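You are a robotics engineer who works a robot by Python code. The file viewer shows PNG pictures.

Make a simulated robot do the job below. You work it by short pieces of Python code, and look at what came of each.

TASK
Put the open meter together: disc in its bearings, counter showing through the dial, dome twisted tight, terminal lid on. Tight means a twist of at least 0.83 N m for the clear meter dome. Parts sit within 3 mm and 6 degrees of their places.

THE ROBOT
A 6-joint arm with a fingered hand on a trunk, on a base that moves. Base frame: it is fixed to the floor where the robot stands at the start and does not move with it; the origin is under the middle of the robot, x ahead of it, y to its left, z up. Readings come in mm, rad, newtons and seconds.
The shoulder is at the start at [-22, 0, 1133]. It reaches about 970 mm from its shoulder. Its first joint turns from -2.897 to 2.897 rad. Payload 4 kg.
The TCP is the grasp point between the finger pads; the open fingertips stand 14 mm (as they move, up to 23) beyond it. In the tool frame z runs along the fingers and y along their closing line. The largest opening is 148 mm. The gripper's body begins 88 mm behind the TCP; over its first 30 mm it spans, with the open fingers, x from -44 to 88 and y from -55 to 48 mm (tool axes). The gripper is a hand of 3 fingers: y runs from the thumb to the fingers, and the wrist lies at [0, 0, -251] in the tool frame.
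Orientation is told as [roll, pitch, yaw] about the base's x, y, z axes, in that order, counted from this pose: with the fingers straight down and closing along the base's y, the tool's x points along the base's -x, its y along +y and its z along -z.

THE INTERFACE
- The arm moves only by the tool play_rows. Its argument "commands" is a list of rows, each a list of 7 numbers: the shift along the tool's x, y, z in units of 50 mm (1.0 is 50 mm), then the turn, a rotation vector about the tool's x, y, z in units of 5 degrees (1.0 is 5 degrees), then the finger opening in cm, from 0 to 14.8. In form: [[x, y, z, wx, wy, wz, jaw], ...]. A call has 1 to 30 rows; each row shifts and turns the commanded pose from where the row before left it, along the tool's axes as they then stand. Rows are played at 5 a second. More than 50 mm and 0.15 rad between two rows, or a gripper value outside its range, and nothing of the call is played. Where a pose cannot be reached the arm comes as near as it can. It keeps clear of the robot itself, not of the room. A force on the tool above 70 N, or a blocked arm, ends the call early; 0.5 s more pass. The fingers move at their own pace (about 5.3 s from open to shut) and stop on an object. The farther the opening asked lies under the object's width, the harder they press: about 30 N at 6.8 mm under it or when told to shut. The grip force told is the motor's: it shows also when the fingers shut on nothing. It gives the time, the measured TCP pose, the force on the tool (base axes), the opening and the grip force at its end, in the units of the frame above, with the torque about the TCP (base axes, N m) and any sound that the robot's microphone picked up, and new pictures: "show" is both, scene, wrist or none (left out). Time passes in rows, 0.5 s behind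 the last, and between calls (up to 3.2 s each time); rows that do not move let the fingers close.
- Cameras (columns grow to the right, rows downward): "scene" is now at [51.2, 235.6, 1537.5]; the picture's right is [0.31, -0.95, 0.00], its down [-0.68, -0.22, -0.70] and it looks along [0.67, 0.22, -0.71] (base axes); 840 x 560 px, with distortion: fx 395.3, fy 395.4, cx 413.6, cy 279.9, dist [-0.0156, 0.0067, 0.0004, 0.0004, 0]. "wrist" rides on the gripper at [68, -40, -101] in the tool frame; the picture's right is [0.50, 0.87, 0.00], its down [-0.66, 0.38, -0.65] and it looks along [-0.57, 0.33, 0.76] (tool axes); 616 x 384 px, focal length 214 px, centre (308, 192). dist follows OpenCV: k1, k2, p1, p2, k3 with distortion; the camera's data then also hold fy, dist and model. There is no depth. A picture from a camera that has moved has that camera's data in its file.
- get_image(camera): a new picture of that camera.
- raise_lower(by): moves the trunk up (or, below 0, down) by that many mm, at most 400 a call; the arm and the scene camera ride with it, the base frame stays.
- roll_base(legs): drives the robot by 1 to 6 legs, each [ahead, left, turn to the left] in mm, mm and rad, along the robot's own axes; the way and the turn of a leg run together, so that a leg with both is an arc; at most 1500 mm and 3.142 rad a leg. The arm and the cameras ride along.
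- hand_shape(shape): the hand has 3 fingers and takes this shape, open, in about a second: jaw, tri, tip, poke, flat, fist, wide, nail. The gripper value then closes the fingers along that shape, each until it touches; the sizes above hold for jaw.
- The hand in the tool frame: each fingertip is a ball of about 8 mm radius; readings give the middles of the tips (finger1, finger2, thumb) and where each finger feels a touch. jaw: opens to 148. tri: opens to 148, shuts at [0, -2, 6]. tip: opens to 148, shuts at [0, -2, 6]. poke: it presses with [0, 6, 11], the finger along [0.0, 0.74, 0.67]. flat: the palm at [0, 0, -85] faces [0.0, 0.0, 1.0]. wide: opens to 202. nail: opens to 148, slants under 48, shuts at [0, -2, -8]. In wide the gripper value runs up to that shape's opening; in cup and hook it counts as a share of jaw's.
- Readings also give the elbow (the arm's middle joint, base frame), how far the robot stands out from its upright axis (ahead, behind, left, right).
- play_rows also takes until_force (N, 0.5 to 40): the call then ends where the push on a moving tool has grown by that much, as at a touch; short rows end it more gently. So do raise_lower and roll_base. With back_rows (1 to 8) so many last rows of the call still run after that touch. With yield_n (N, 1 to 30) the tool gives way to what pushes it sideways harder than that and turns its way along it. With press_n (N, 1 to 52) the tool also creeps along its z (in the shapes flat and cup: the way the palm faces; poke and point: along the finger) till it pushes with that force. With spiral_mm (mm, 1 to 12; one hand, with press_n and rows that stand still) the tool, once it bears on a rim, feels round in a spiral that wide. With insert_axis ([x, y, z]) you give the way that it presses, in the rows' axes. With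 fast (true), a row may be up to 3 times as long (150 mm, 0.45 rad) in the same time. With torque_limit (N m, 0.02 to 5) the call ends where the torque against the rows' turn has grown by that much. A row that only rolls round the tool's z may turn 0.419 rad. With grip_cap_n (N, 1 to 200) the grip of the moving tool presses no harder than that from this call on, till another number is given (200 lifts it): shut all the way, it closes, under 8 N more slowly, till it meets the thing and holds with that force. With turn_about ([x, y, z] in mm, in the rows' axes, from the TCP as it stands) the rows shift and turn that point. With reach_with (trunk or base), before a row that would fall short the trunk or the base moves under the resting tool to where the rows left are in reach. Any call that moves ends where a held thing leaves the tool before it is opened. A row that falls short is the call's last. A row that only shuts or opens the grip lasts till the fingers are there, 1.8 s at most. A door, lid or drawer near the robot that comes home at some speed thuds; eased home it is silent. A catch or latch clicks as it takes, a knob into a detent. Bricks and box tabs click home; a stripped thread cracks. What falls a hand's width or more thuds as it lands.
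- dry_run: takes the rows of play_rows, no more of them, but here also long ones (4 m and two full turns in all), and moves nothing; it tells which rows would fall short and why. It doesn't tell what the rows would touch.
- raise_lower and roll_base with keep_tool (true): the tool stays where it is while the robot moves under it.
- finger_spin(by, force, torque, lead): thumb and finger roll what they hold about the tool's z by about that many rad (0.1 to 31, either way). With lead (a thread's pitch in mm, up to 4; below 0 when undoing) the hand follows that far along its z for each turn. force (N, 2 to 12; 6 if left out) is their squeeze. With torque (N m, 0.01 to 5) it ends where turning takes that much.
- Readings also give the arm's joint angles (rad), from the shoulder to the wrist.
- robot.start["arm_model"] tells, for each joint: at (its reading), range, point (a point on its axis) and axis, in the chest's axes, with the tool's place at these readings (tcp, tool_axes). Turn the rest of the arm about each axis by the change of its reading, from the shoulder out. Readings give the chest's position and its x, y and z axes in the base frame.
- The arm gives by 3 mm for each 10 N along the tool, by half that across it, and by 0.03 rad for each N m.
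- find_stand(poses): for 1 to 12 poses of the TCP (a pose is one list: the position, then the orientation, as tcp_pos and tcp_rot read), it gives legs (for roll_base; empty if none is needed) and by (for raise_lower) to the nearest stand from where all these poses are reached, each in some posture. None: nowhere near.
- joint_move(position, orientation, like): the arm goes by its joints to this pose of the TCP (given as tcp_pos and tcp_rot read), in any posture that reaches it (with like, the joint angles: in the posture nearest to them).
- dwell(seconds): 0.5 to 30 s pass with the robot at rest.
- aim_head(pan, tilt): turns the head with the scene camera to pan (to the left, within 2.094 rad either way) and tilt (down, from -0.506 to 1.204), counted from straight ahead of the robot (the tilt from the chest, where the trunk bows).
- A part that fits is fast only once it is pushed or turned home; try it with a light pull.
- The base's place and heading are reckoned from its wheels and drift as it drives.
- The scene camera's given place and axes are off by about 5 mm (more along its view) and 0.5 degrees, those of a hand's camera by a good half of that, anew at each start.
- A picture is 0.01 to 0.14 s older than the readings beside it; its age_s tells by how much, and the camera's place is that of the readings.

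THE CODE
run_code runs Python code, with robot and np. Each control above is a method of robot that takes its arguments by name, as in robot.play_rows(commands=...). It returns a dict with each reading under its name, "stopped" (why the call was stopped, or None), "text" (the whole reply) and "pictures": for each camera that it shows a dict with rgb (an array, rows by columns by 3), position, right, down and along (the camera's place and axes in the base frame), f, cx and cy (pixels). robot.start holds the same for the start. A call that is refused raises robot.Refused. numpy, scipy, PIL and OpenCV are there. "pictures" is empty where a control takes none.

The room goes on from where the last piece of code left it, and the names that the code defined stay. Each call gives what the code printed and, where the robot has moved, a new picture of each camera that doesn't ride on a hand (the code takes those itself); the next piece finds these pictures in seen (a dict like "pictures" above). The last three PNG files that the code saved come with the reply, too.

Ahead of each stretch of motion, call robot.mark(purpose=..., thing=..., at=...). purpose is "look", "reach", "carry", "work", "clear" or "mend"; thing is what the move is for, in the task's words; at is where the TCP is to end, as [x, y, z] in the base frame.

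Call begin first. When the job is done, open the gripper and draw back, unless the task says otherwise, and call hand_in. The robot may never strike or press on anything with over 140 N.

Request:
begin()

```text
The code runs in /workdir/runs/start0.
time_s: 0.0
tcp_pos: [403.8, -81.5, 1068.3]
tcp_rot: [0.0, -0.001, 0.0]
ft_force: [-0.6, -0.3, 0.0]
torque: [0.03, -0.01, 0.01]
finger_gap: 147.7
finger_force: 0.1
shape: jaw
fingertips: [[71.0, 40.4, 6.4], [-71.7, 41.5, 6.2], [0.5, -81.8, 6.3]]
joint angles: [0.201, 0.126, 0.0, 1.936, 0.03, 0.958, -1.787]
elbow: [104.5, -15.2, 1485.1]
trunk travel left (down, up): [-282.0, 35.0]
robot x, y, heading: [-1.5, 1.9, -0.001]
stands out: [486.0, 273.0, 357.0, 260.0]
chest position: [-52.7, -0.2, 1137.4]
chest axes: [[0.9922, 0.0, -0.1244], [0.0, 1.0, 0.0], [0.1244, 0.0, 0.9922]]
head pan, tilt: [0.312, 0.792]
at 0 s; pictures: scene
```

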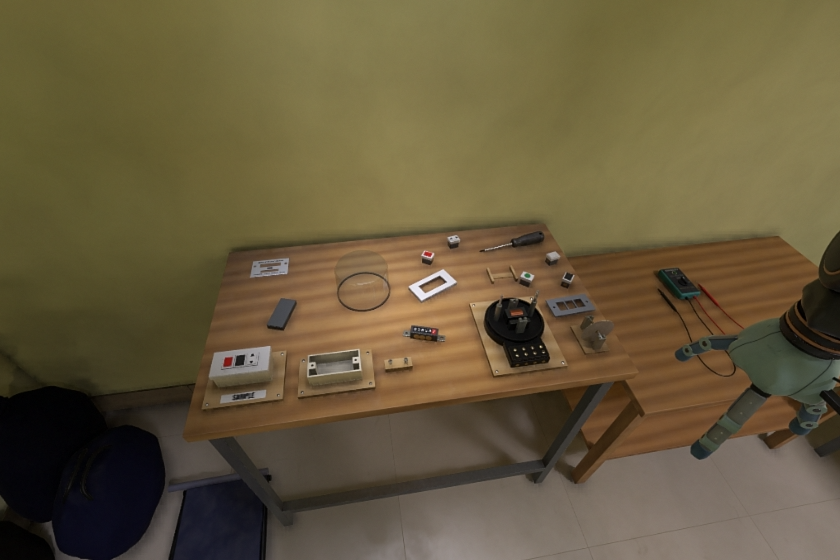

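```python
import numpy as np, cv2
from PIL import Image
print(robot.start.keys())
print(robot.start['arm_model'])
print(robot.start['text'])
p=robot.start['pictures']['scene']
print({k:v for k,v in p.items() if k!='rgb'})
im=Image.fromarray(p['rgb'])
im.crop((420,210,660,400)).resize((1440,1140),Image.LANCZOS).save('a.png')
im.crop((180,220,460,440)).resize((1400,1100),Image.LANCZOS).save('b.png')
r=robot.get_image(camera='wrist')
print(r.keys())
w=r['pictures']['wrist']
print({k:v for k,v in w.items() if k!='rgb'})
Image.fromarray(w['rgb']).save('c.png')
```

```text
dict_keys(['stopped', 'text', 'time_s', 'tcp_pos', 'tcp_rot', 'ft_force', 'torque', 'finger_gap', 'finger_force', 'shape', 'fingertips', 'joint angles', 'elbow', 'trunk travel left (down, up)', 'robot x, y, heading', 'stands out', 'chest position', 'chest axes', 'head pan, tilt', 'pictures', 'arm_model'])
{'at': [0.20106, 0.12654, 0.0, 1.9347, 0.03037, 0.95836, -1.78774], 'range': [[-2.86234, 2.86234], [-1.46608, 2.05949], [0.0, 0.0], [0.03491, 2.56563], [-2.86234, 2.86234], [-2.00713, 2.00713], [-3.00197, 3.00197]], 'point': [[30.0, 0.0, -167.5], [30.0, 0.0, 0.0], [43.9, -2.8, 111.4], [113.2, -17.0, 366.6], [226.4, -40.0, 348.1], [429.5, -81.4, 237.4], [438.2, -81.4, 167.9]], 'axis': [[0.0, 0.0, -1.0], [0.1997, 0.9798, 0.0], [0.0, 0.0, 0.0], [0.1997, 0.9798, 0.0], [0.8644, -0.1762, -0.471], [0.2137, 0.9765, 0.0268], [0.1245, 0.0, -0.9922]], 'slides': [False, False, False, False, False, False, False], 'tcp': [460.7, -81.4, -11.3], 'tool_axes': [[-0.9922, 0.0, -0.1245], [0.0, 1.0, 0.0], [0.1245, 0.0, -0.9922]]}
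time_s: 0.0
tcp_pos: [403.8, -81.5, 1068.3]
tcp_rot: [0.0, -0.001, 0.0]
ft_force: [-0.6, -0.3, 0.0]
torque: [0.03, -0.01, 0.01]
finger_gap: 147.7
finger_force: 0.1
shape: jaw
fingertips: [[71.0, 40.4, 6.4], [-71.7, 41.5, 6.2], [0.5, -81.8, 6.3]]
joint angles: [0.201, 0.126, 0.0, 1.936, 0.03, 0.958, -1.787]
elbow: [104.5, -15.2, 1485.1]
trunk travel left (down, up): [-282.0, 35.0]
robot x, y, heading: [-1.5, 1.9, -0.001]
stands out: [486.0, 273.0, 357.0, 260.0]
chest position: [-52.7, -0.2, 1137.4]
chest axes: [[0.9922, 0.0, -0.1244], [0.0, 1.0, 0.0], [0.1244, 0.0, 0.9922]]
head pan, tilt: [0.312, 0.792]
{'position': array([  51.2,  235.6, 1537.5]), 'right': array([ 0.3073, -0.9516,  0.    ]), 'down': array([-0.678 , -0.219 , -0.7017]), 'along': array([ 0.6677,  0.2157, -0.7125]), 'f': 395.3, 'cx': 413.6, 'cy': 279.9, 'fy': 395.4, 'dist': array([-0.0156,  0.0067,  0.0004,  0.0004,  0.    ]), 'model': 'radial', 'age_s': 0.054}
dict_keys(['stopped', 'text', 'taken', 'pictures'])
{'position': array([ 336.3, -122.1, 1169.1]), 'right': array([-5.004e-01,  8.658e-01,  4.000e-04]), 'down': array([0.6555, 0.3785, 0.6535]), 'along': array([ 0.5656,  0.3272, -0.7569]), 'f': 214.1, 'cx': 308.0, 'cy': 192.0, 'age_s': 0.051}
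at 0 s; pictures: a.png, b.png, c.png
```

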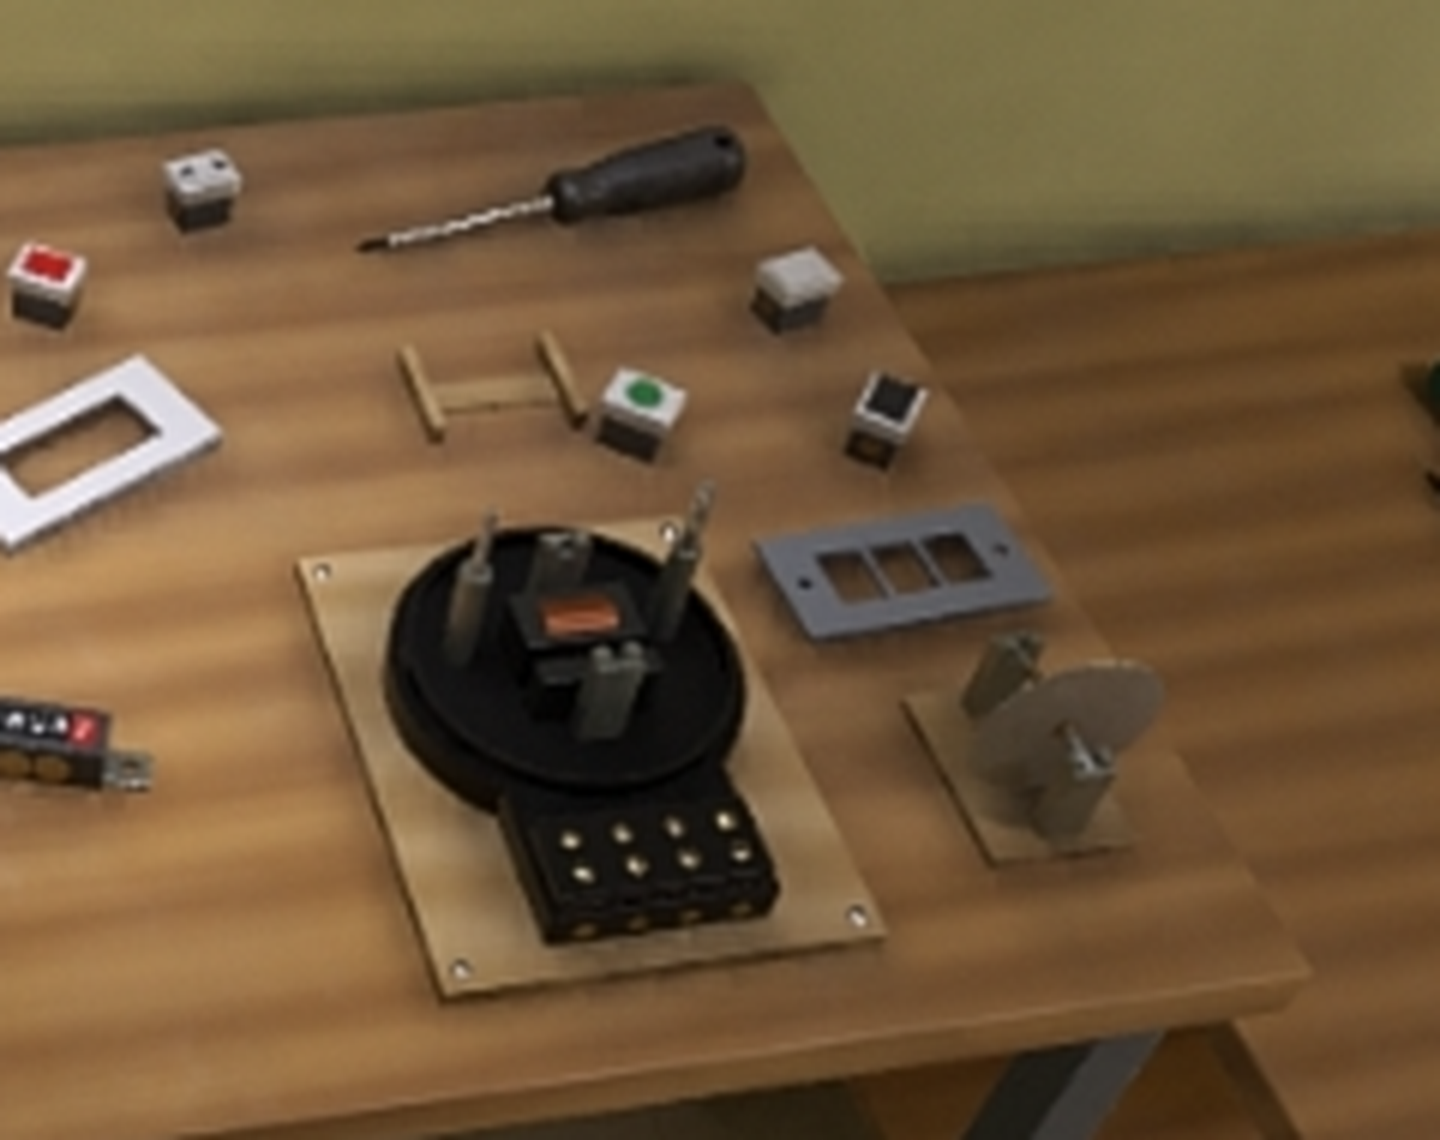

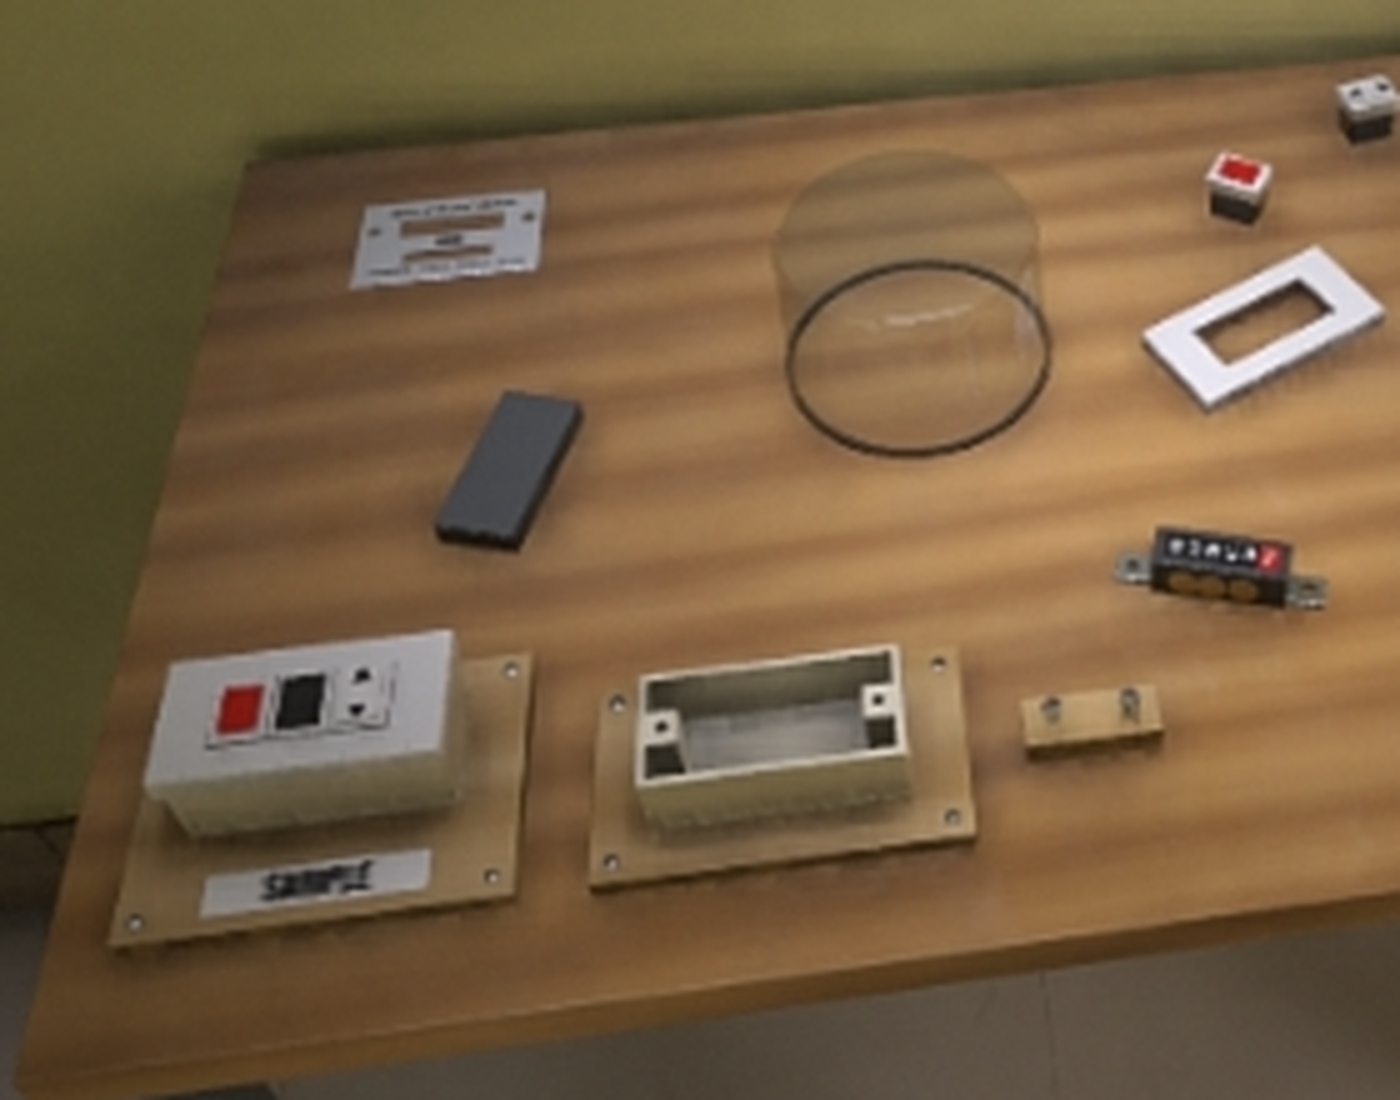

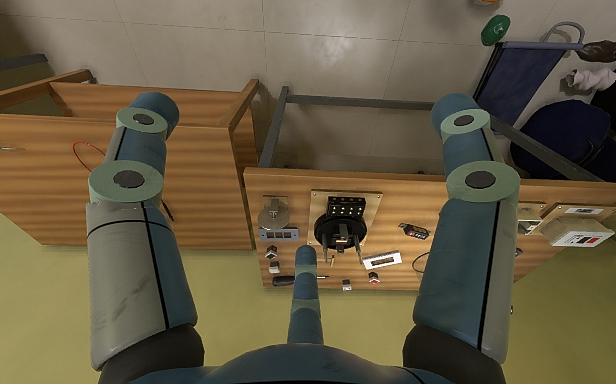

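```python
from scipy.spatial.transform import Rotation as Rot
from scipy.optimize import least_squares
from PIL import ImageDraw
def ray(p,u,v):
    if 'dist' in p:
        K=np.array([[p['f'],0,p['cx']],[0,p.get('fy',p['f']),p['cy']],[0,0,1]])
        x,y=cv2.undistortPoints(np.array([[[u,v]]],float),K,np.array(p['dist'],float))[0,0]
    else:
        x,y=(u-p['cx'])/p['f'],(v-p['cy'])/p['f']
    d=np.array(p['right'])*x+np.array(p['down'])*y+np.array(p['along'])
    return np.array(p['position'],float),d/np.linalg.norm(d)
def onz(p,u,v,z):
    o,d=ray(p,u,v); return o+d*(z-o[2])/d[2]
def proj(p,P):
    P=np.atleast_2d(np.array(P,float))-p['position']
    c=np.stack([P@p['right'],P@p['down'],P@p['along']],1)
    x,y=c[:,0]/c[:,2],c[:,1]/c[:,2]
    if 'dist' in p:
        k1,k2,p1,p2,k3=p['dist']; r2=x*x+y*y; g=1+k1*r2+k2*r2*r2+k3*r2**3
        x,y=x*g+2*p1*x*y+p2*(r2+2*x*x), y*g+p1*(r2+2*y*y)+2*p2*x*y
    return np.stack([p['f']*x+p['cx'],p.get('fy',p['f'])*y+p['cy']],1)
def tri(obs):
    A=np.zeros((3,3));b=np.zeros(3);rs=[]
    for p,u,v in obs:
        o,d=ray(p,u,v);M=np.eye(3)-np.outer(d,d);A+=M;b+=M@o;rs.append((o,M))
    X=np.linalg.solve(A,b)
    return X,[round(float(np.linalg.norm(M@(X-o))),1) for o,M in rs]
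def crop(p,box,s,name,gamma=1.0,grid=10,pts=None,lines=None):
    rgb=p['rgb'] if isinstance(p,dict) else p
    a=(255*(np.clip(np.asarray(rgb,float),0,255)/255)**gamma).astype(np.uint8)
    x0,y0,x1,y1=box
    im=Image.fromarray(a).crop(box).resize(((x1-x0)*s,(y1-y0)*s),Image.BICUBIC)
    d=ImageDraw.Draw(im)
    f=lambda u,v:((u-x0+0.5)*s,(v-y0+0.5)*s)
    if grid:
        for u in range((x0//grid+1)*grid,x1,grid):
            X=f(u,0)[0]; d.line([(X,0),(X,8)],fill=(255,255,0)); d.text((X+2,8),str(u),fill=(255,255,0))
            for v in range((y0//grid+1)*grid,y1,grid):
                Y=f(0,v)[1]; d.point([(X,Y),(X+1,Y),(X,Y+1),(X-1,Y),(X,Y-1)],fill=(0,255,255))
        for v in range((y0//grid+1)*grid,y1,grid):
            Y=f(0,v)[1]; d.line([(0,Y),(8,Y)],fill=(255,255,0)); d.text((10,Y-4),str(v),fill=(255,255,0))
    if pts is not None:
        for u,v in pts:
            X,Y=f(u,v); d.ellipse([X-2,Y-2,X+2,Y+2],outline=(255,0,255))
    if lines is not None:
        for L in lines:
            d.line([f(u,v) for u,v in L],fill=(0,255,0))
    im.save(name)
S0=robot.start['pictures']['scene']; W0=w
crop(W0,(235,160,445,300),7,'a.png',0.8)
crop(S0,(460,280,630,385),9,'b.png',0.7)
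```

```text
at 0 s; pictures: a.png, b.png
```

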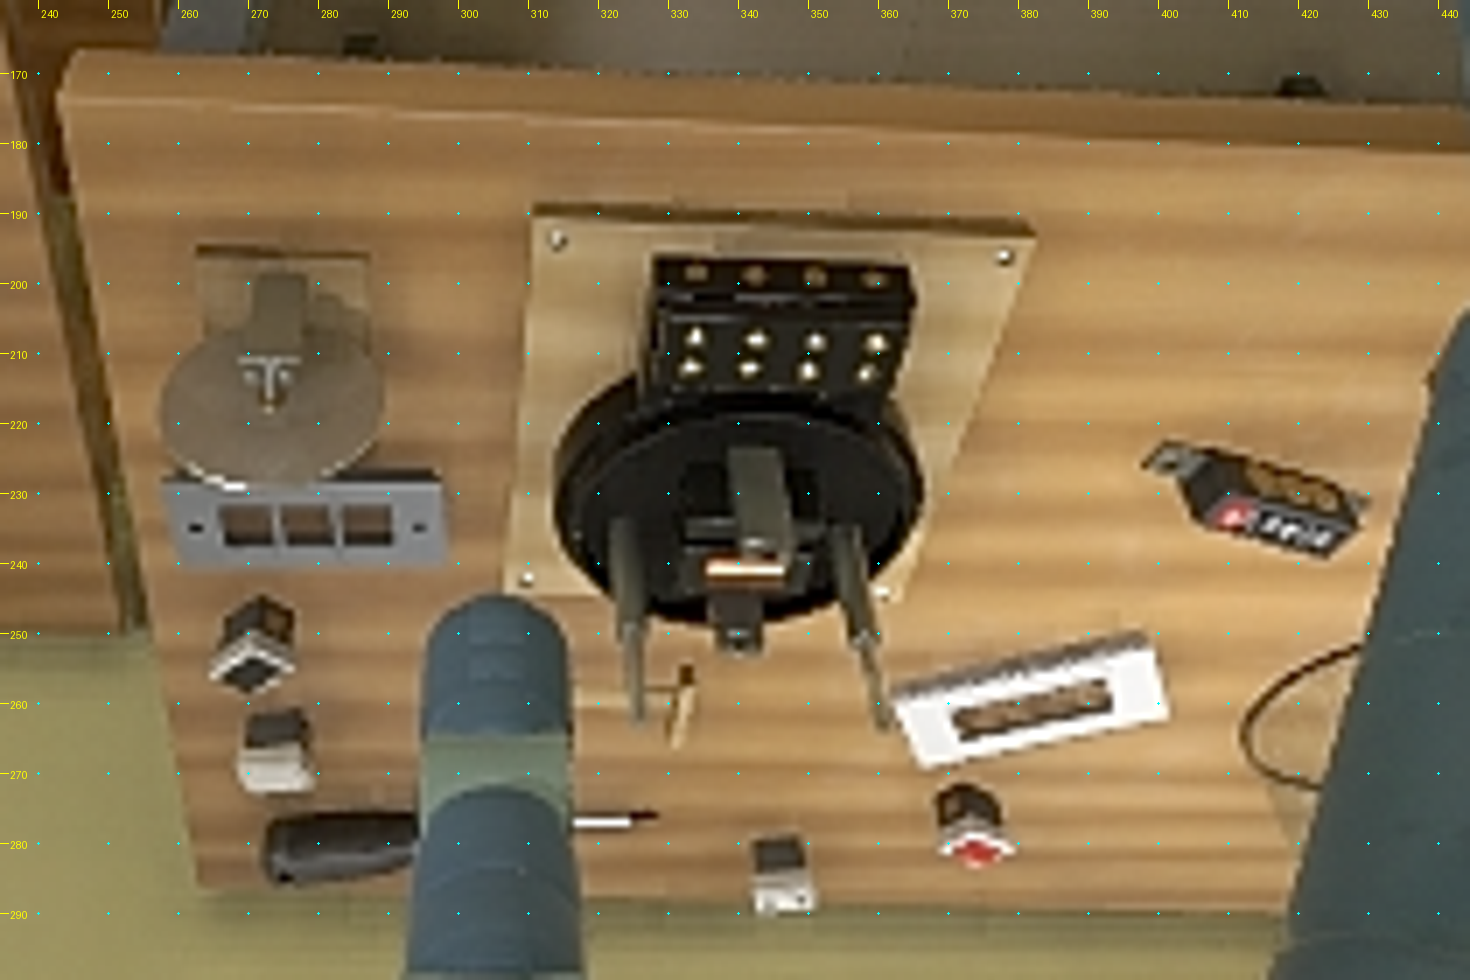

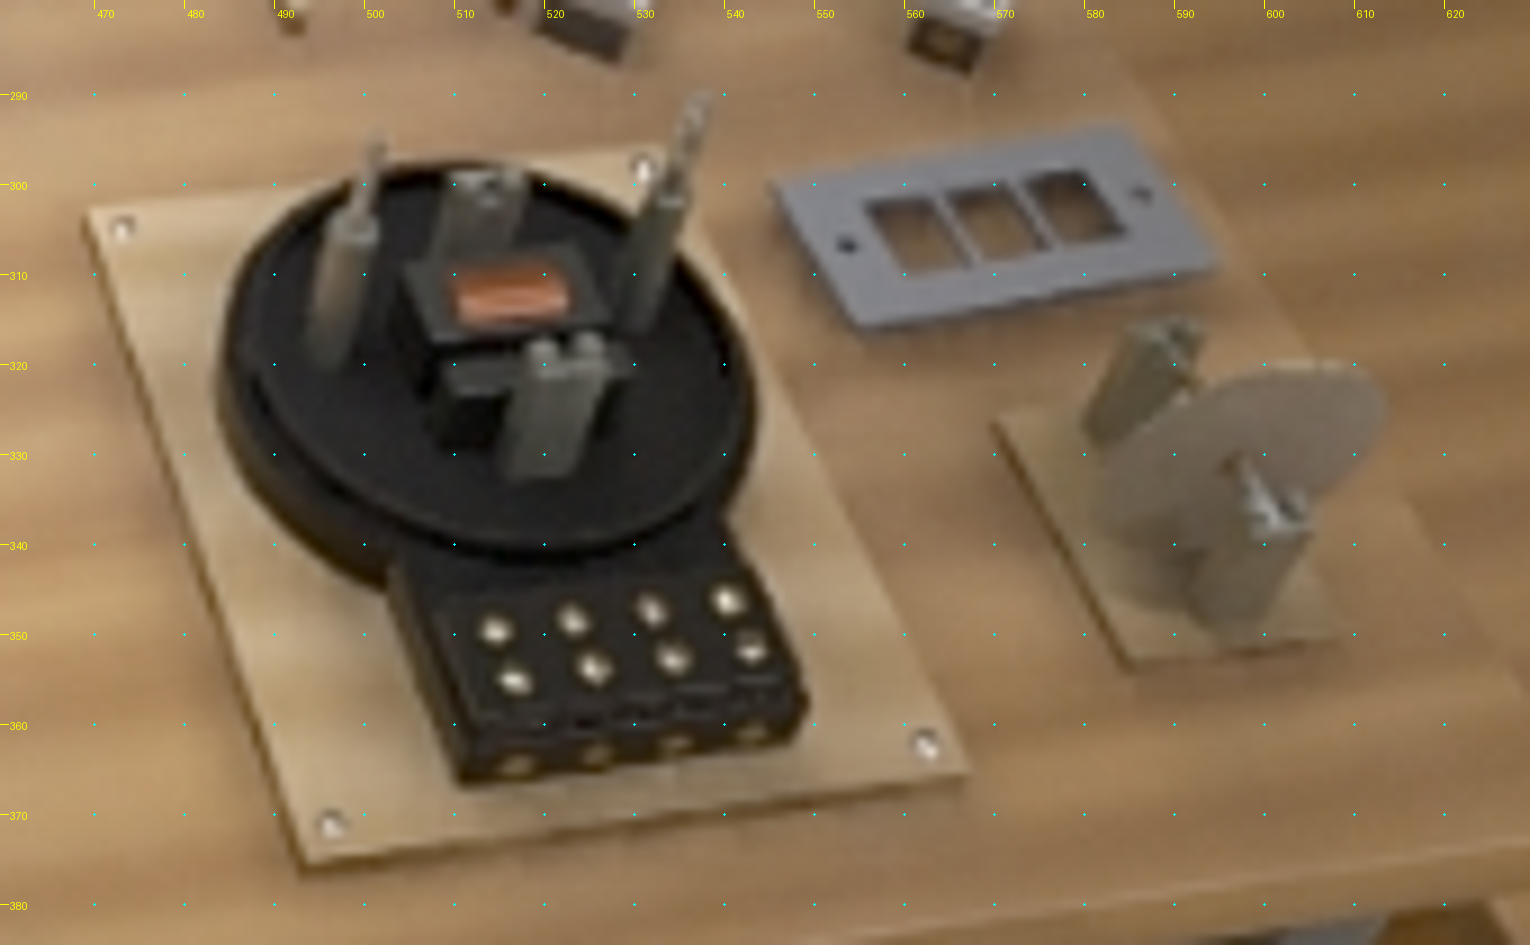

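```python
pairs={'b_nr':((562.5,362.2),(314.1,193.7)),'b_nl':((496.5,371.1),(378.1,196.2)),'b_fr':((531,298.2),(309.9,242.2)),'b_fl':((473.1,304.8),(360.5,244.2)),
't1':((543,351.8),(333.9,207.6)),'t4':((516.7,355.1),(359.8,208.4)),'t5':((540.3,346.3),(333,212)),'t8':((514.5,349.6),(358.2,212.9)),
'pinR':((537.3,290.3),(325.8,263)),'pinL':((501.6,294.5),(361.2,263.8)),'shR':((534.2,301.5),(325,249.5)),'shL':((498.8,304.8),(357.6,250.5)),
'tabcorner':((638,371.7),(242.6,173)),'standpost':((602,337.5),(273,211.3)),'disc_c':((596.5,331),(273,217.3))}
X={}
for k,(a,b) in pairs.items():
    X[k],e=tri([(S0,*a),(W0,*b)]);print(k,X[k].round(1),e)
```

```text
b_nr [629.3  66.  769. ] [2.6, 2.6]
b_nl [555.1 205.5 774.1] [1.2, 1.2]
b_fr [802.2 155.5 772.3] [2.6, 2.6]
b_fl [732.  294.7 773.6] [2.3, 2.3]
t1 [620.4 115.9 800.3] [2.6, 2.6]
t4 [591.2 170.9 802. ] [1.7, 1.7]
t5 [634.2 122.8 799.9] [2.9, 2.9]
t8 [605.1 177.4 801.8] [2.2, 2.2]
pinR [725.3 155.5 881.7] [3.3, 3.3]
pinL [683.6 231.4 883.9] [2.2, 2.2]
shR [724.  154.7 844.3] [2.9, 2.9]
shL [687.8 232.4 843.3] [1.9, 1.9]
tabcorner [ 674.6 -106.9  745.8] [3.6, 3.6]
standpost [696.9  -8.5 807.7] [3.7, 3.7]
disc_c [718.1   1.4 803.8] [5.4, 5.4]
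at 0 s; pictures: none, as the robot has not moved
```

```python
ZT=760
for k,(u,v,z) in {'tab_nl':(183.5,437,ZT),'tab_nr':(638,371.7,ZT),'tab_fl':(229.5,251.5,ZT),'tab_fr':(544,223.5,ZT),
 'dial':(269.5,267.5,ZT),'lid':(282,312.5,ZT+12),'dome':(363.5,291.5,ZT),'counter':(424.5,330,ZT+25),'meter':(515,319,795),'disc':(596.5,331,808)}.items():
    print(k,onz(S0,u,v,z).round(0))
a=onz(S0,183.5,437,ZT)-onz(S0,638,371.7,ZT); print(np.degrees(np.arctan2(a[1],a[0]))-90)
def ortho(p,c,z,th,wd,ht,s,name,gamma=0.8,grid=20):
    # view from above: up = direction th, c centre
    e1=np.array([np.cos(th),np.sin(th),0]);e2=np.array([-np.sin(th),np.cos(th),0])
    W,H=int(wd*s),int(ht*s)
    uu,vv=np.meshgrid(np.arange(W),np.arange(H))
    P=np.array([c[0],c[1],z])+((H/2-vv)/s)[...,None]*e1+((W/2-uu)/s)[...,None]*e2
    q=proj(p,P.reshape(-1,3)).reshape(H,W,2).astype(np.float32)
    a=(255*(np.clip(p['rgb'],0,255)/255.)**gamma).astype(np.uint8)
    im=Image.fromarray(cv2.remap(a,q[...,0],q[...,1],cv2.INTER_CUBIC))
    d=ImageDraw.Draw(im)
    if grid:
        for i in range(-int(wd/2//grid),int(wd/2//grid)+1):
            d.text((W/2-i*grid*s,2),str(i*grid),fill=(255,255,0))
            for j in range(-int(ht/2//grid),int(ht/2//grid)+1):
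                X_,Y_=W/2-i*grid*s,H/2-j*grid*s
                d.point([(X_,Y_),(X_+1,Y_),(X_,Y_+1),(X_-1,Y_),(X_,Y_-1)],fill=(0,255,255))
        for j in range(-int(ht/2//grid),int(ht/2//grid)+1): d.text((2,H/2-j*grid*s-4),str(j*grid),fill=(255,255,0))
    im.save(name); return im
ortho(S0,(650,450),ZT,np.radians(27),1200,700,1.3,'a.png',grid=100)
```

```text
tab_nl [221. 773. 760.]
tab_nr [ 659. -100.  760.]
tab_fl [ 724. 1030.  760.]
tab_fr [1151.  150.  760.]
dial [701. 878. 760.]
lid [557. 747. 772.]
dome [697. 586. 760.]
counter [605. 387. 785.]
meter [696. 188. 795.]
disc [707.   5. 808.]
26.673017299153827
at 0 s; pictures: a.png
```

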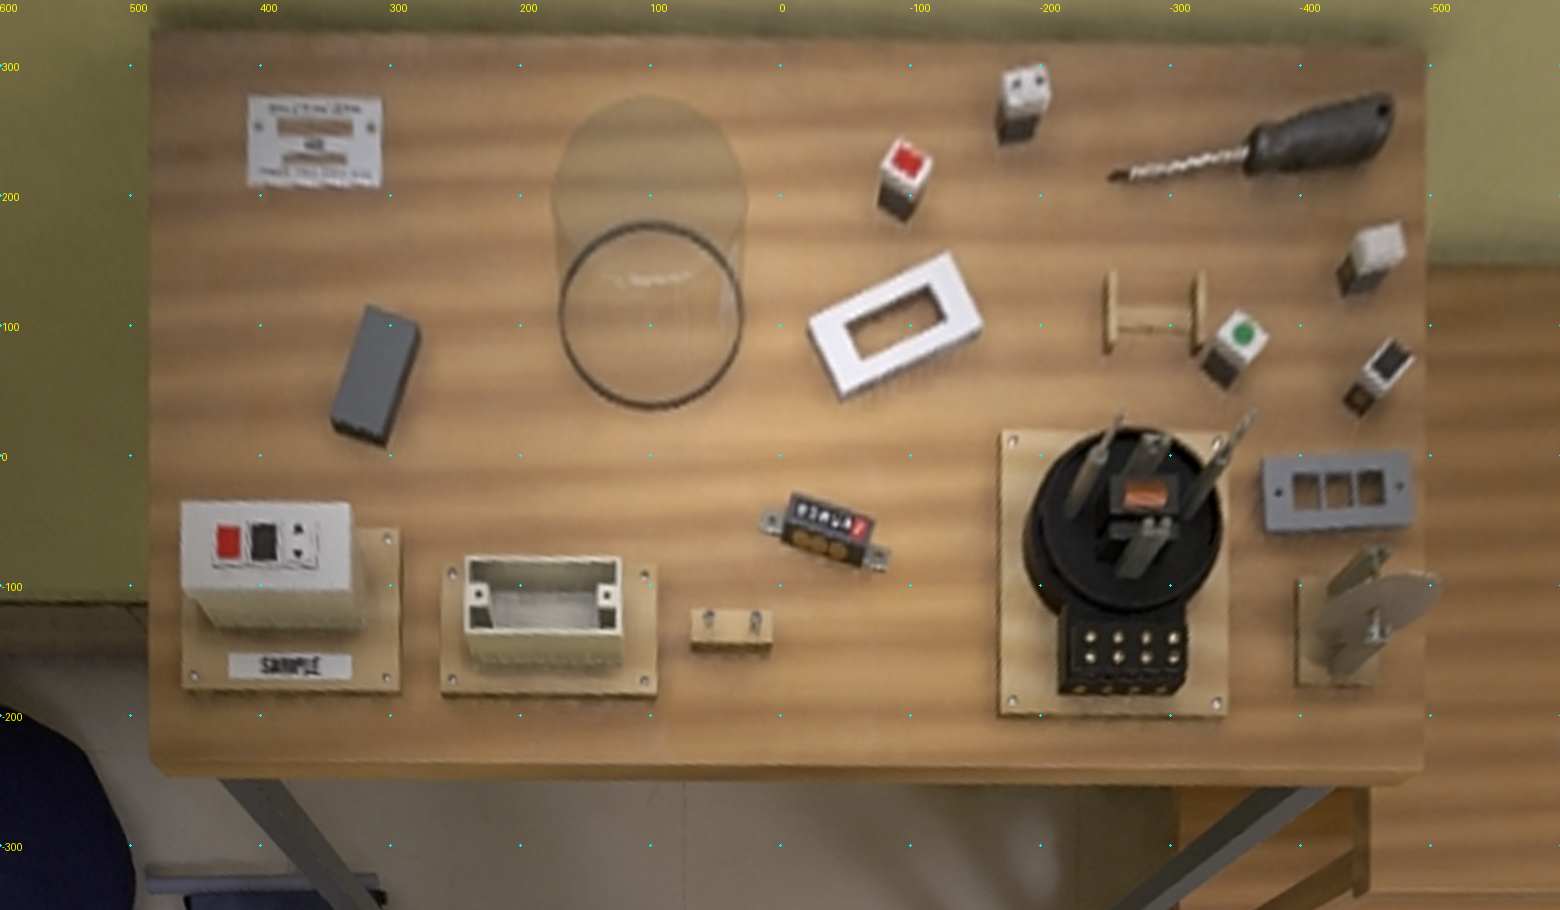

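```python
TH=np.radians(26.7); E1=np.array([np.cos(TH),np.sin(TH),0]);E2=np.array([-np.sin(TH),np.cos(TH),0]);EZ=np.array([0,0,1.])
O=np.array([650,450,0.])
yaw=TH-np.pi/2
P={'disc':[707,5,830],'disc_up':[707,5,930],'meter':[696,188,840],'meter_up':[696,188,1010],'counter':[605,387,775],'dial':[701,878,770],'dome':[697,586,820],'lid':[557,747,770],'term':[612,146,810]}
for keys in [list(P),['disc','disc_up','meter','meter_up','counter'],['meter','meter_up','dial','dome','lid','term'],['dial']]:
    r=robot.find_stand(poses=[P[k]+[0,0,yaw] for k in keys]); print(keys,r['text'])
```

```text
['disc', 'disc_up', 'meter', 'meter_up', 'counter', 'dial', 'dome', 'lid', 'term'] legs: [[300.0, 375.0, 0.0], [0.0, 0.0, 0.262]]
by: 0.0
['disc', 'disc_up', 'meter', 'meter_up', 'counter'] legs: [[225.0, 0.0, 0.0]]
by: 0.0
['meter', 'meter_up', 'dial', 'dome', 'lid', 'term'] legs: [[300.0, 375.0, 0.0], [0.0, 0.0, 0.262]]
by: 0.0
['dial'] legs: [[300.0, 375.0, 0.0], [0.0, 0.0, 0.262]]
by: 0.0
at 0 s; pictures: scene
```

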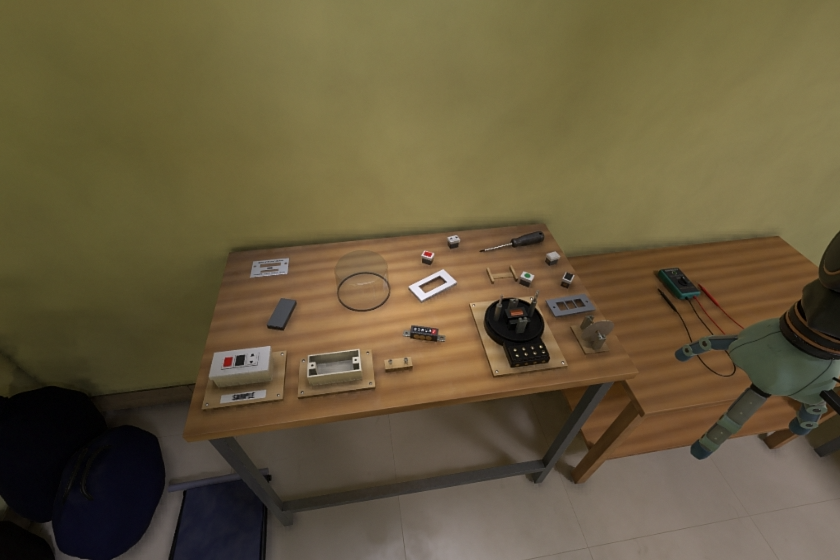

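```python
robot.mark(purpose='look',thing='room between robot and table',at=[403.8,-81.5,1068.3])
r=robot.aim_head(pan=-0.75,tilt=1.1)
print(r['text'])
S1=r['pictures']['scene']
```

```text
time_s: 1.7
tcp_pos: [403.8, -81.4, 1068.3]
tcp_rot: [0.0, -0.001, 0.0]
ft_force: [0.0, -0.2, -0.4]
torque: [0.02, 0.06, 0.03]
finger_gap: 147.7
finger_force: 0.0
shape: jaw
fingertips: [[71.0, 40.4, 6.4], [-71.7, 41.5, 6.2], [0.5, -81.8, 6.3]]
joint angles: [0.201, 0.126, 0.0, 1.936, 0.03, 0.958, -1.787]
elbow: [104.5, -15.2, 1485.1]
trunk travel left (down, up): [-282.0, 35.0]
robot x, y, heading: [-1.5, 1.9, -0.001]
stands out: [486.0, 273.0, 344.0, 260.0]
chest position: [-52.7, -0.2, 1137.4]
chest axes: [[0.9922, 0.0, -0.1244], [0.0, 1.0, 0.0], [0.1244, 0.0, 0.9922]]
head pan, tilt: [-0.75, 1.1]
at 2 s; pictures: scene
```

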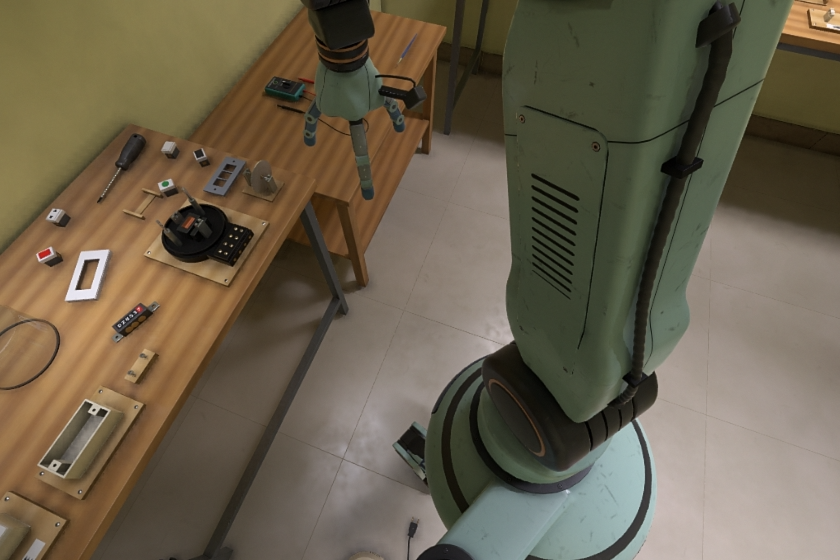

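```python
def T(P): P=np.array(P,float)-O; return np.array([P@E1,P@E2,P[2]]).round(1)
print(S1['position'])
for k,(p,u,v,z) in {'footL':(S0,288,524,0),'footR':(S0,537,482,0),'footR1':(S1,345,313,0),'plug':(S1,413,527,0),'round':(S1,365,555,0),'green0':(S1,405,440,0),'green200':(S1,405,440,200),'green800':(S1,405,440,800),'trolley':(S0,268,472,50)}.items():
    Q=onz(p,u,v,z);print(k,Q.round(0),T(Q))
crop(S1,(300,380,520,560),6,'a.png',0.7,grid=20)
crop(W0,(400,0,616,170),6,'b.png',0.7,grid=20)
```

```text
[  19.2  165.7 1514.6]
footL [250. 750.   0.] [-222.4  447.6    0. ]
footR [648. -44.   0.] [-223.9 -440.     0. ]
footR1 [666. -51.   0.] [-211.  -454.1    0. ]
plug [-77. 259.   0.] [-735.7  156.2    0. ]
round [-29. 423.   0.] [-618.6  281.1    0. ]
green0 [136.  98.   0.] [-616.8  -83.3    0. ]
green200 [121. 107. 200.] [-626.6  -68.4  200. ]
green800 [ 75. 134. 800.] [-656.1  -23.8  800. ]
trolley [366. 886.  50.] [-58.2 517.1  50. ]
at 2 s; pictures: a.png, b.png
```

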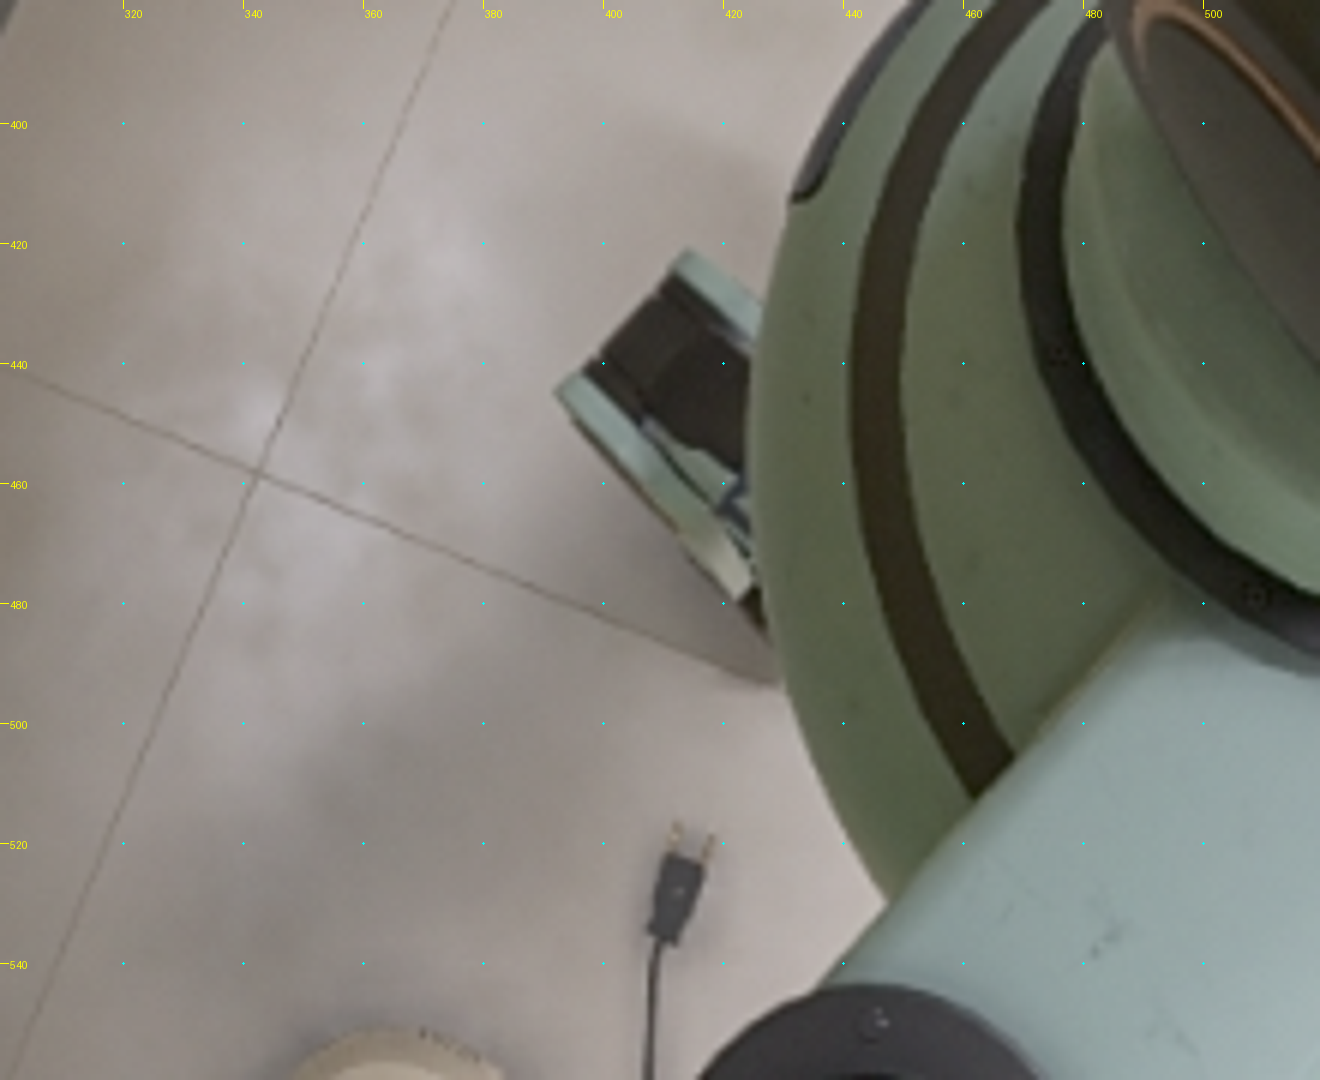

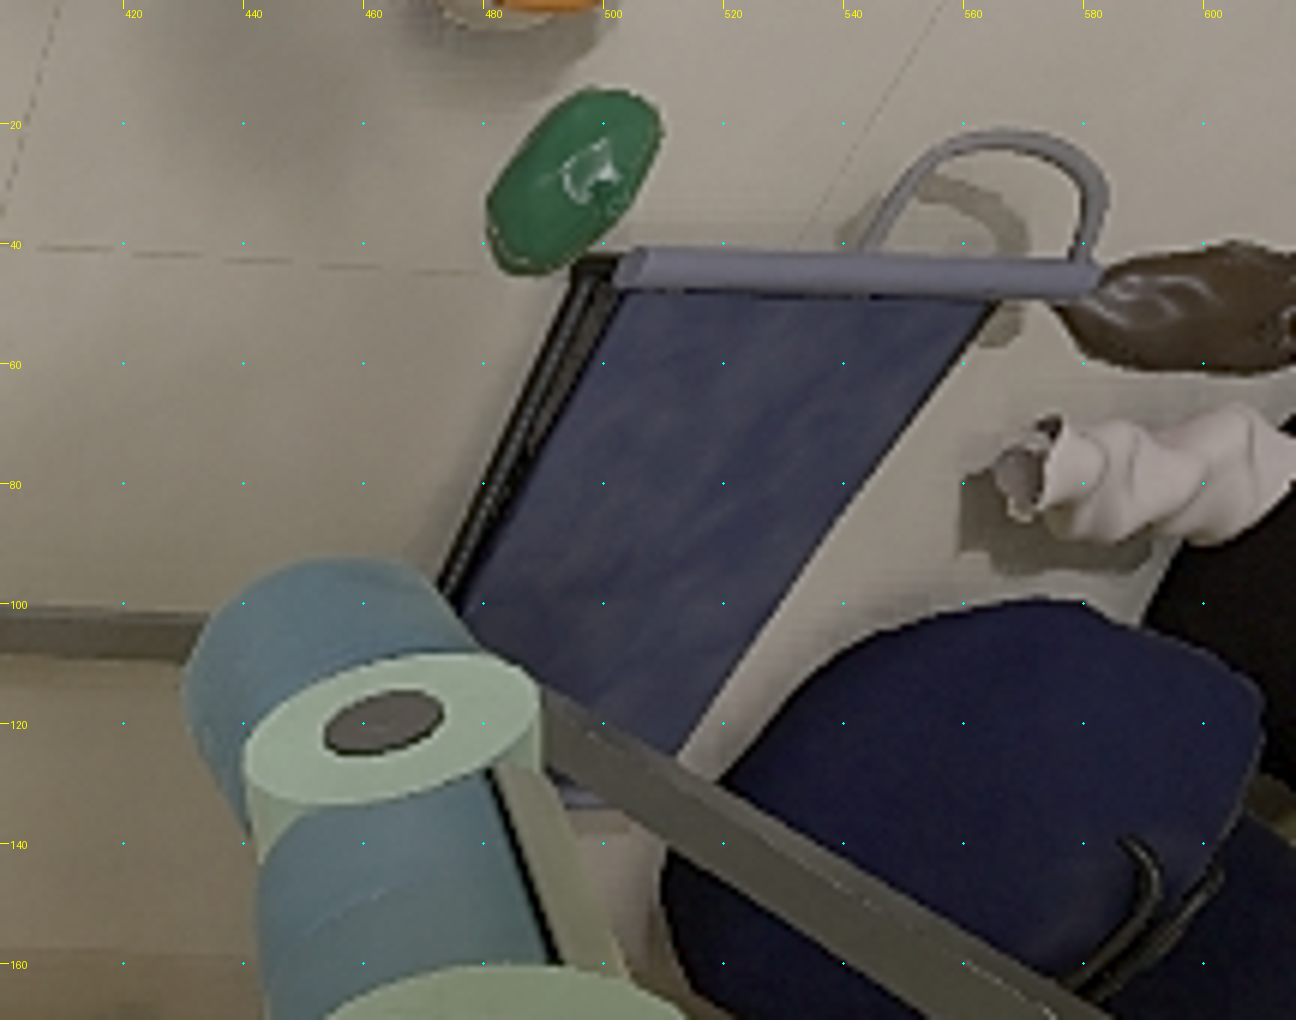

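```python
for k,(p,u,v,z) in {'greenA':(W0,487,44,0),'greenB':(W0,503,15,0),'round':(W0,485,3,0),'trol':(W0,495,43,0)}.items():
    Q=onz(p,u,v,z);print(k,Q.round(0),T(Q))
for z in (800,900):
    print(z,[onz(S1,u,v,z).round(0)[:2] for u,v in [(425,460),(435,405),(470,365),(448,528),(655,470),(635,420),(640,545)]])
ortho(S1,(100,200),0,0,1600,1600,0.6,'a.png',grid=100)
ortho(W0,(100,200),0,0,1600,1600,0.6,'b.png',grid=100)
```

```text
greenA [ 40. 642.   0.] [-458.5  445.2    0. ]
greenB [-53. 602.   0.] [-560.1  451.5    0. ]
round [-38. 499.   0.] [-592.3  353.2    0. ]
trol [ 20. 669.   0.] [-464.2  479.     0. ]
800 [array([ 29., 131.]), array([81., 57.]), array([ 88., -39.]), array([-64., 171.]), array([-239., -134.]), array([-173., -177.]), array([-279.,  -26.])]
900 [array([ 28., 136.]), array([72., 72.]), array([ 78., -11.]), array([-53., 170.]), array([-203.,  -92.]), array([-146., -129.]), array([-238.,    1.])]
at 2 s; pictures: a.png, b.png
```

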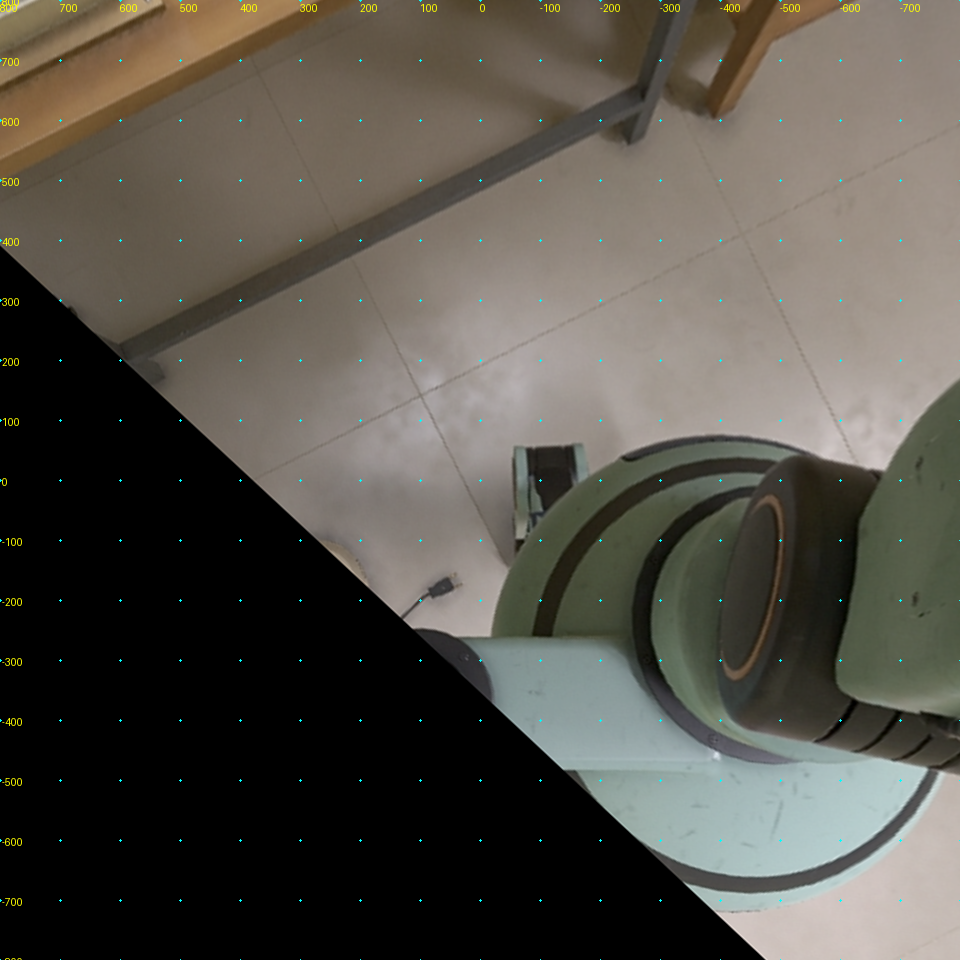

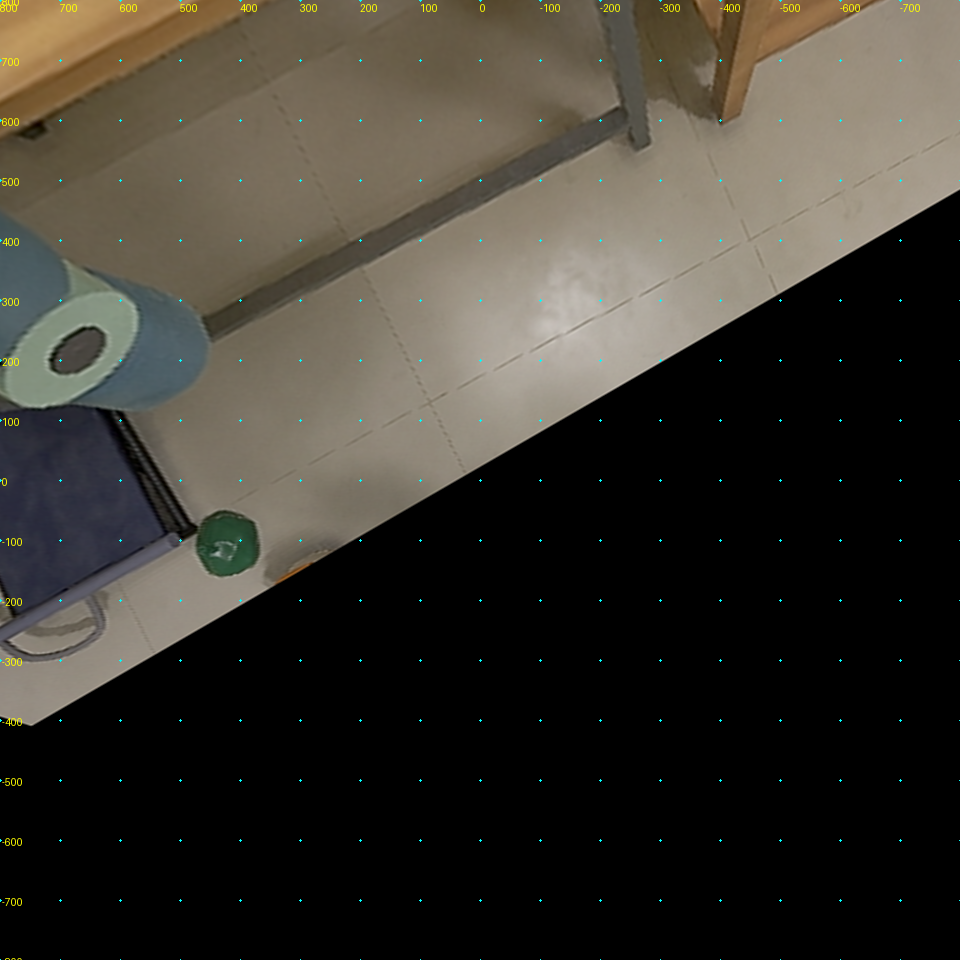

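```python
R0=np.diag([-1.,1,-1])
def Rof(rpy): return Rot.from_euler('xyz',rpy).as_matrix()@R0
def rpyof(R): return Rot.from_matrix(R@R0.T).as_euler('xyz')
def row_between(p0,Ra,p1,Rb,jaw):
    d=Ra.T@(np.array(p1,float)-p0); wv=Rot.from_matrix(Ra.T@Rb).as_rotvec()
    return [*(d/50),*(np.degrees(wv)/5),jaw/10]
pc=np.array(r['tcp_pos'],float);Rc=Rof(r['tcp_rot'])
for x in (640,670,690,710,740,780,820):
    q=robot.dry_run(commands=[row_between(pc,Rc,[x,0,768],Rof([0,0,-1.57]),100)])
    print(x,q['text'])
```

```text
640 every row is in reach
fingertips at the last pose, as now bent (base frame): [[681.0, 71.0, 762.0], [681.0, -71.0, 762.0], [558.0, 0.0, 762.0]]
670 every row is in reach
fingertips at the last pose, as now bent (base frame): [[711.0, 71.0, 762.0], [711.0, -71.0, 762.0], [588.0, 0.0, 762.0]]
690 every row is in reach
fingertips at the last pose, as now bent (base frame): [[731.0, 71.0, 762.0], [731.0, -71.0, 762.0], [608.0, 0.0, 762.0]]
710 would fall short: row 1 (row 1: the arm is stretched; short by 21.0 mm and 0.07 rad; no clear posture reaches the last pose from here; it does with the base 100.0 mm ahead and 0.0 to the left; it does with the tool turned by [0.367, -0.367, 0.0] rad about the base axes; with reach_with the robot looks for a place from which the rows are in reach)
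fingertips at the last pose, as now bent (base frame): [[751.0, 71.0, 762.0], [751.0, -71.0, 762.0], [628.0, 0.0, 762.0]]
740 would fall short: row 1 (row 1: the arm is stretched; short by 58.0 mm and 0.192 rad; no clear posture reaches the last pose from here; it does with the base 100.0 mm ahead and 0.0 to the left; it does with the tool turned by [0.0, -0.524, 0.0] rad about the base axes; with reach_with the robot looks for a place from which the rows are in reach)
fingertips at the last pose, as now bent (base frame): [[781.0, 71.0, 762.0], [781.0, -71.0, 762.0], [658.0, 0.0, 762.0]]
780 would fall short: row 1 (row 1: the arm is stretched; short by 105.0 mm and 0.332 rad; no clear posture reaches the last pose from here; it does with the base 200.0 mm ahead and 0.0 to the left; with reach_with the robot looks for a place from which the rows are in reach)
fingertips at the last pose, as now bent (base frame): [[821.0, 71.0, 761.0], [821.0, -71.0, 761.0], [698.0, 0.0, 762.0]]
820 would fall short: row 1 (row 1: the arm is stretched; short by 149.0 mm and 0.454 rad; no clear posture reaches the last pose from here; it does with the base 200.0 mm ahead and 0.0 to the left; with reach_with the robot looks for a place from which the rows are in reach)
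fingertips at the last pose, as now bent (base frame): [[861.0, 71.0, 761.0], [861.0, -71.0, 761.0], [738.0, 0.0, 762.0]]
at 2 s; pictures: scene
```

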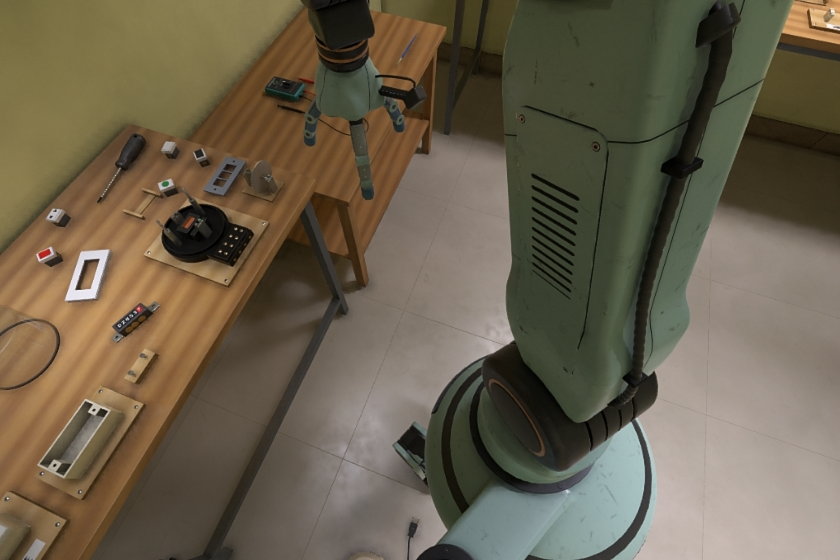

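```python
robot.mark(purpose='look',thing='floor beside the stand',at=[403.8,-81.5,1068.3])
r=robot.aim_head(pan=0.9,tilt=1.2)
S2=r['pictures']['scene']; print(S2['position'],r['stands out'])
c=O+E1*-450+E2*200
ortho(S2,c,0,TH,1400,1200,0.8,'a.png',grid=100)
```

```text
[   7.2  254.8 1508.3] [486.0, 273.0, 409.0, 260.0]
at 4 s; pictures: scene, a.png
```

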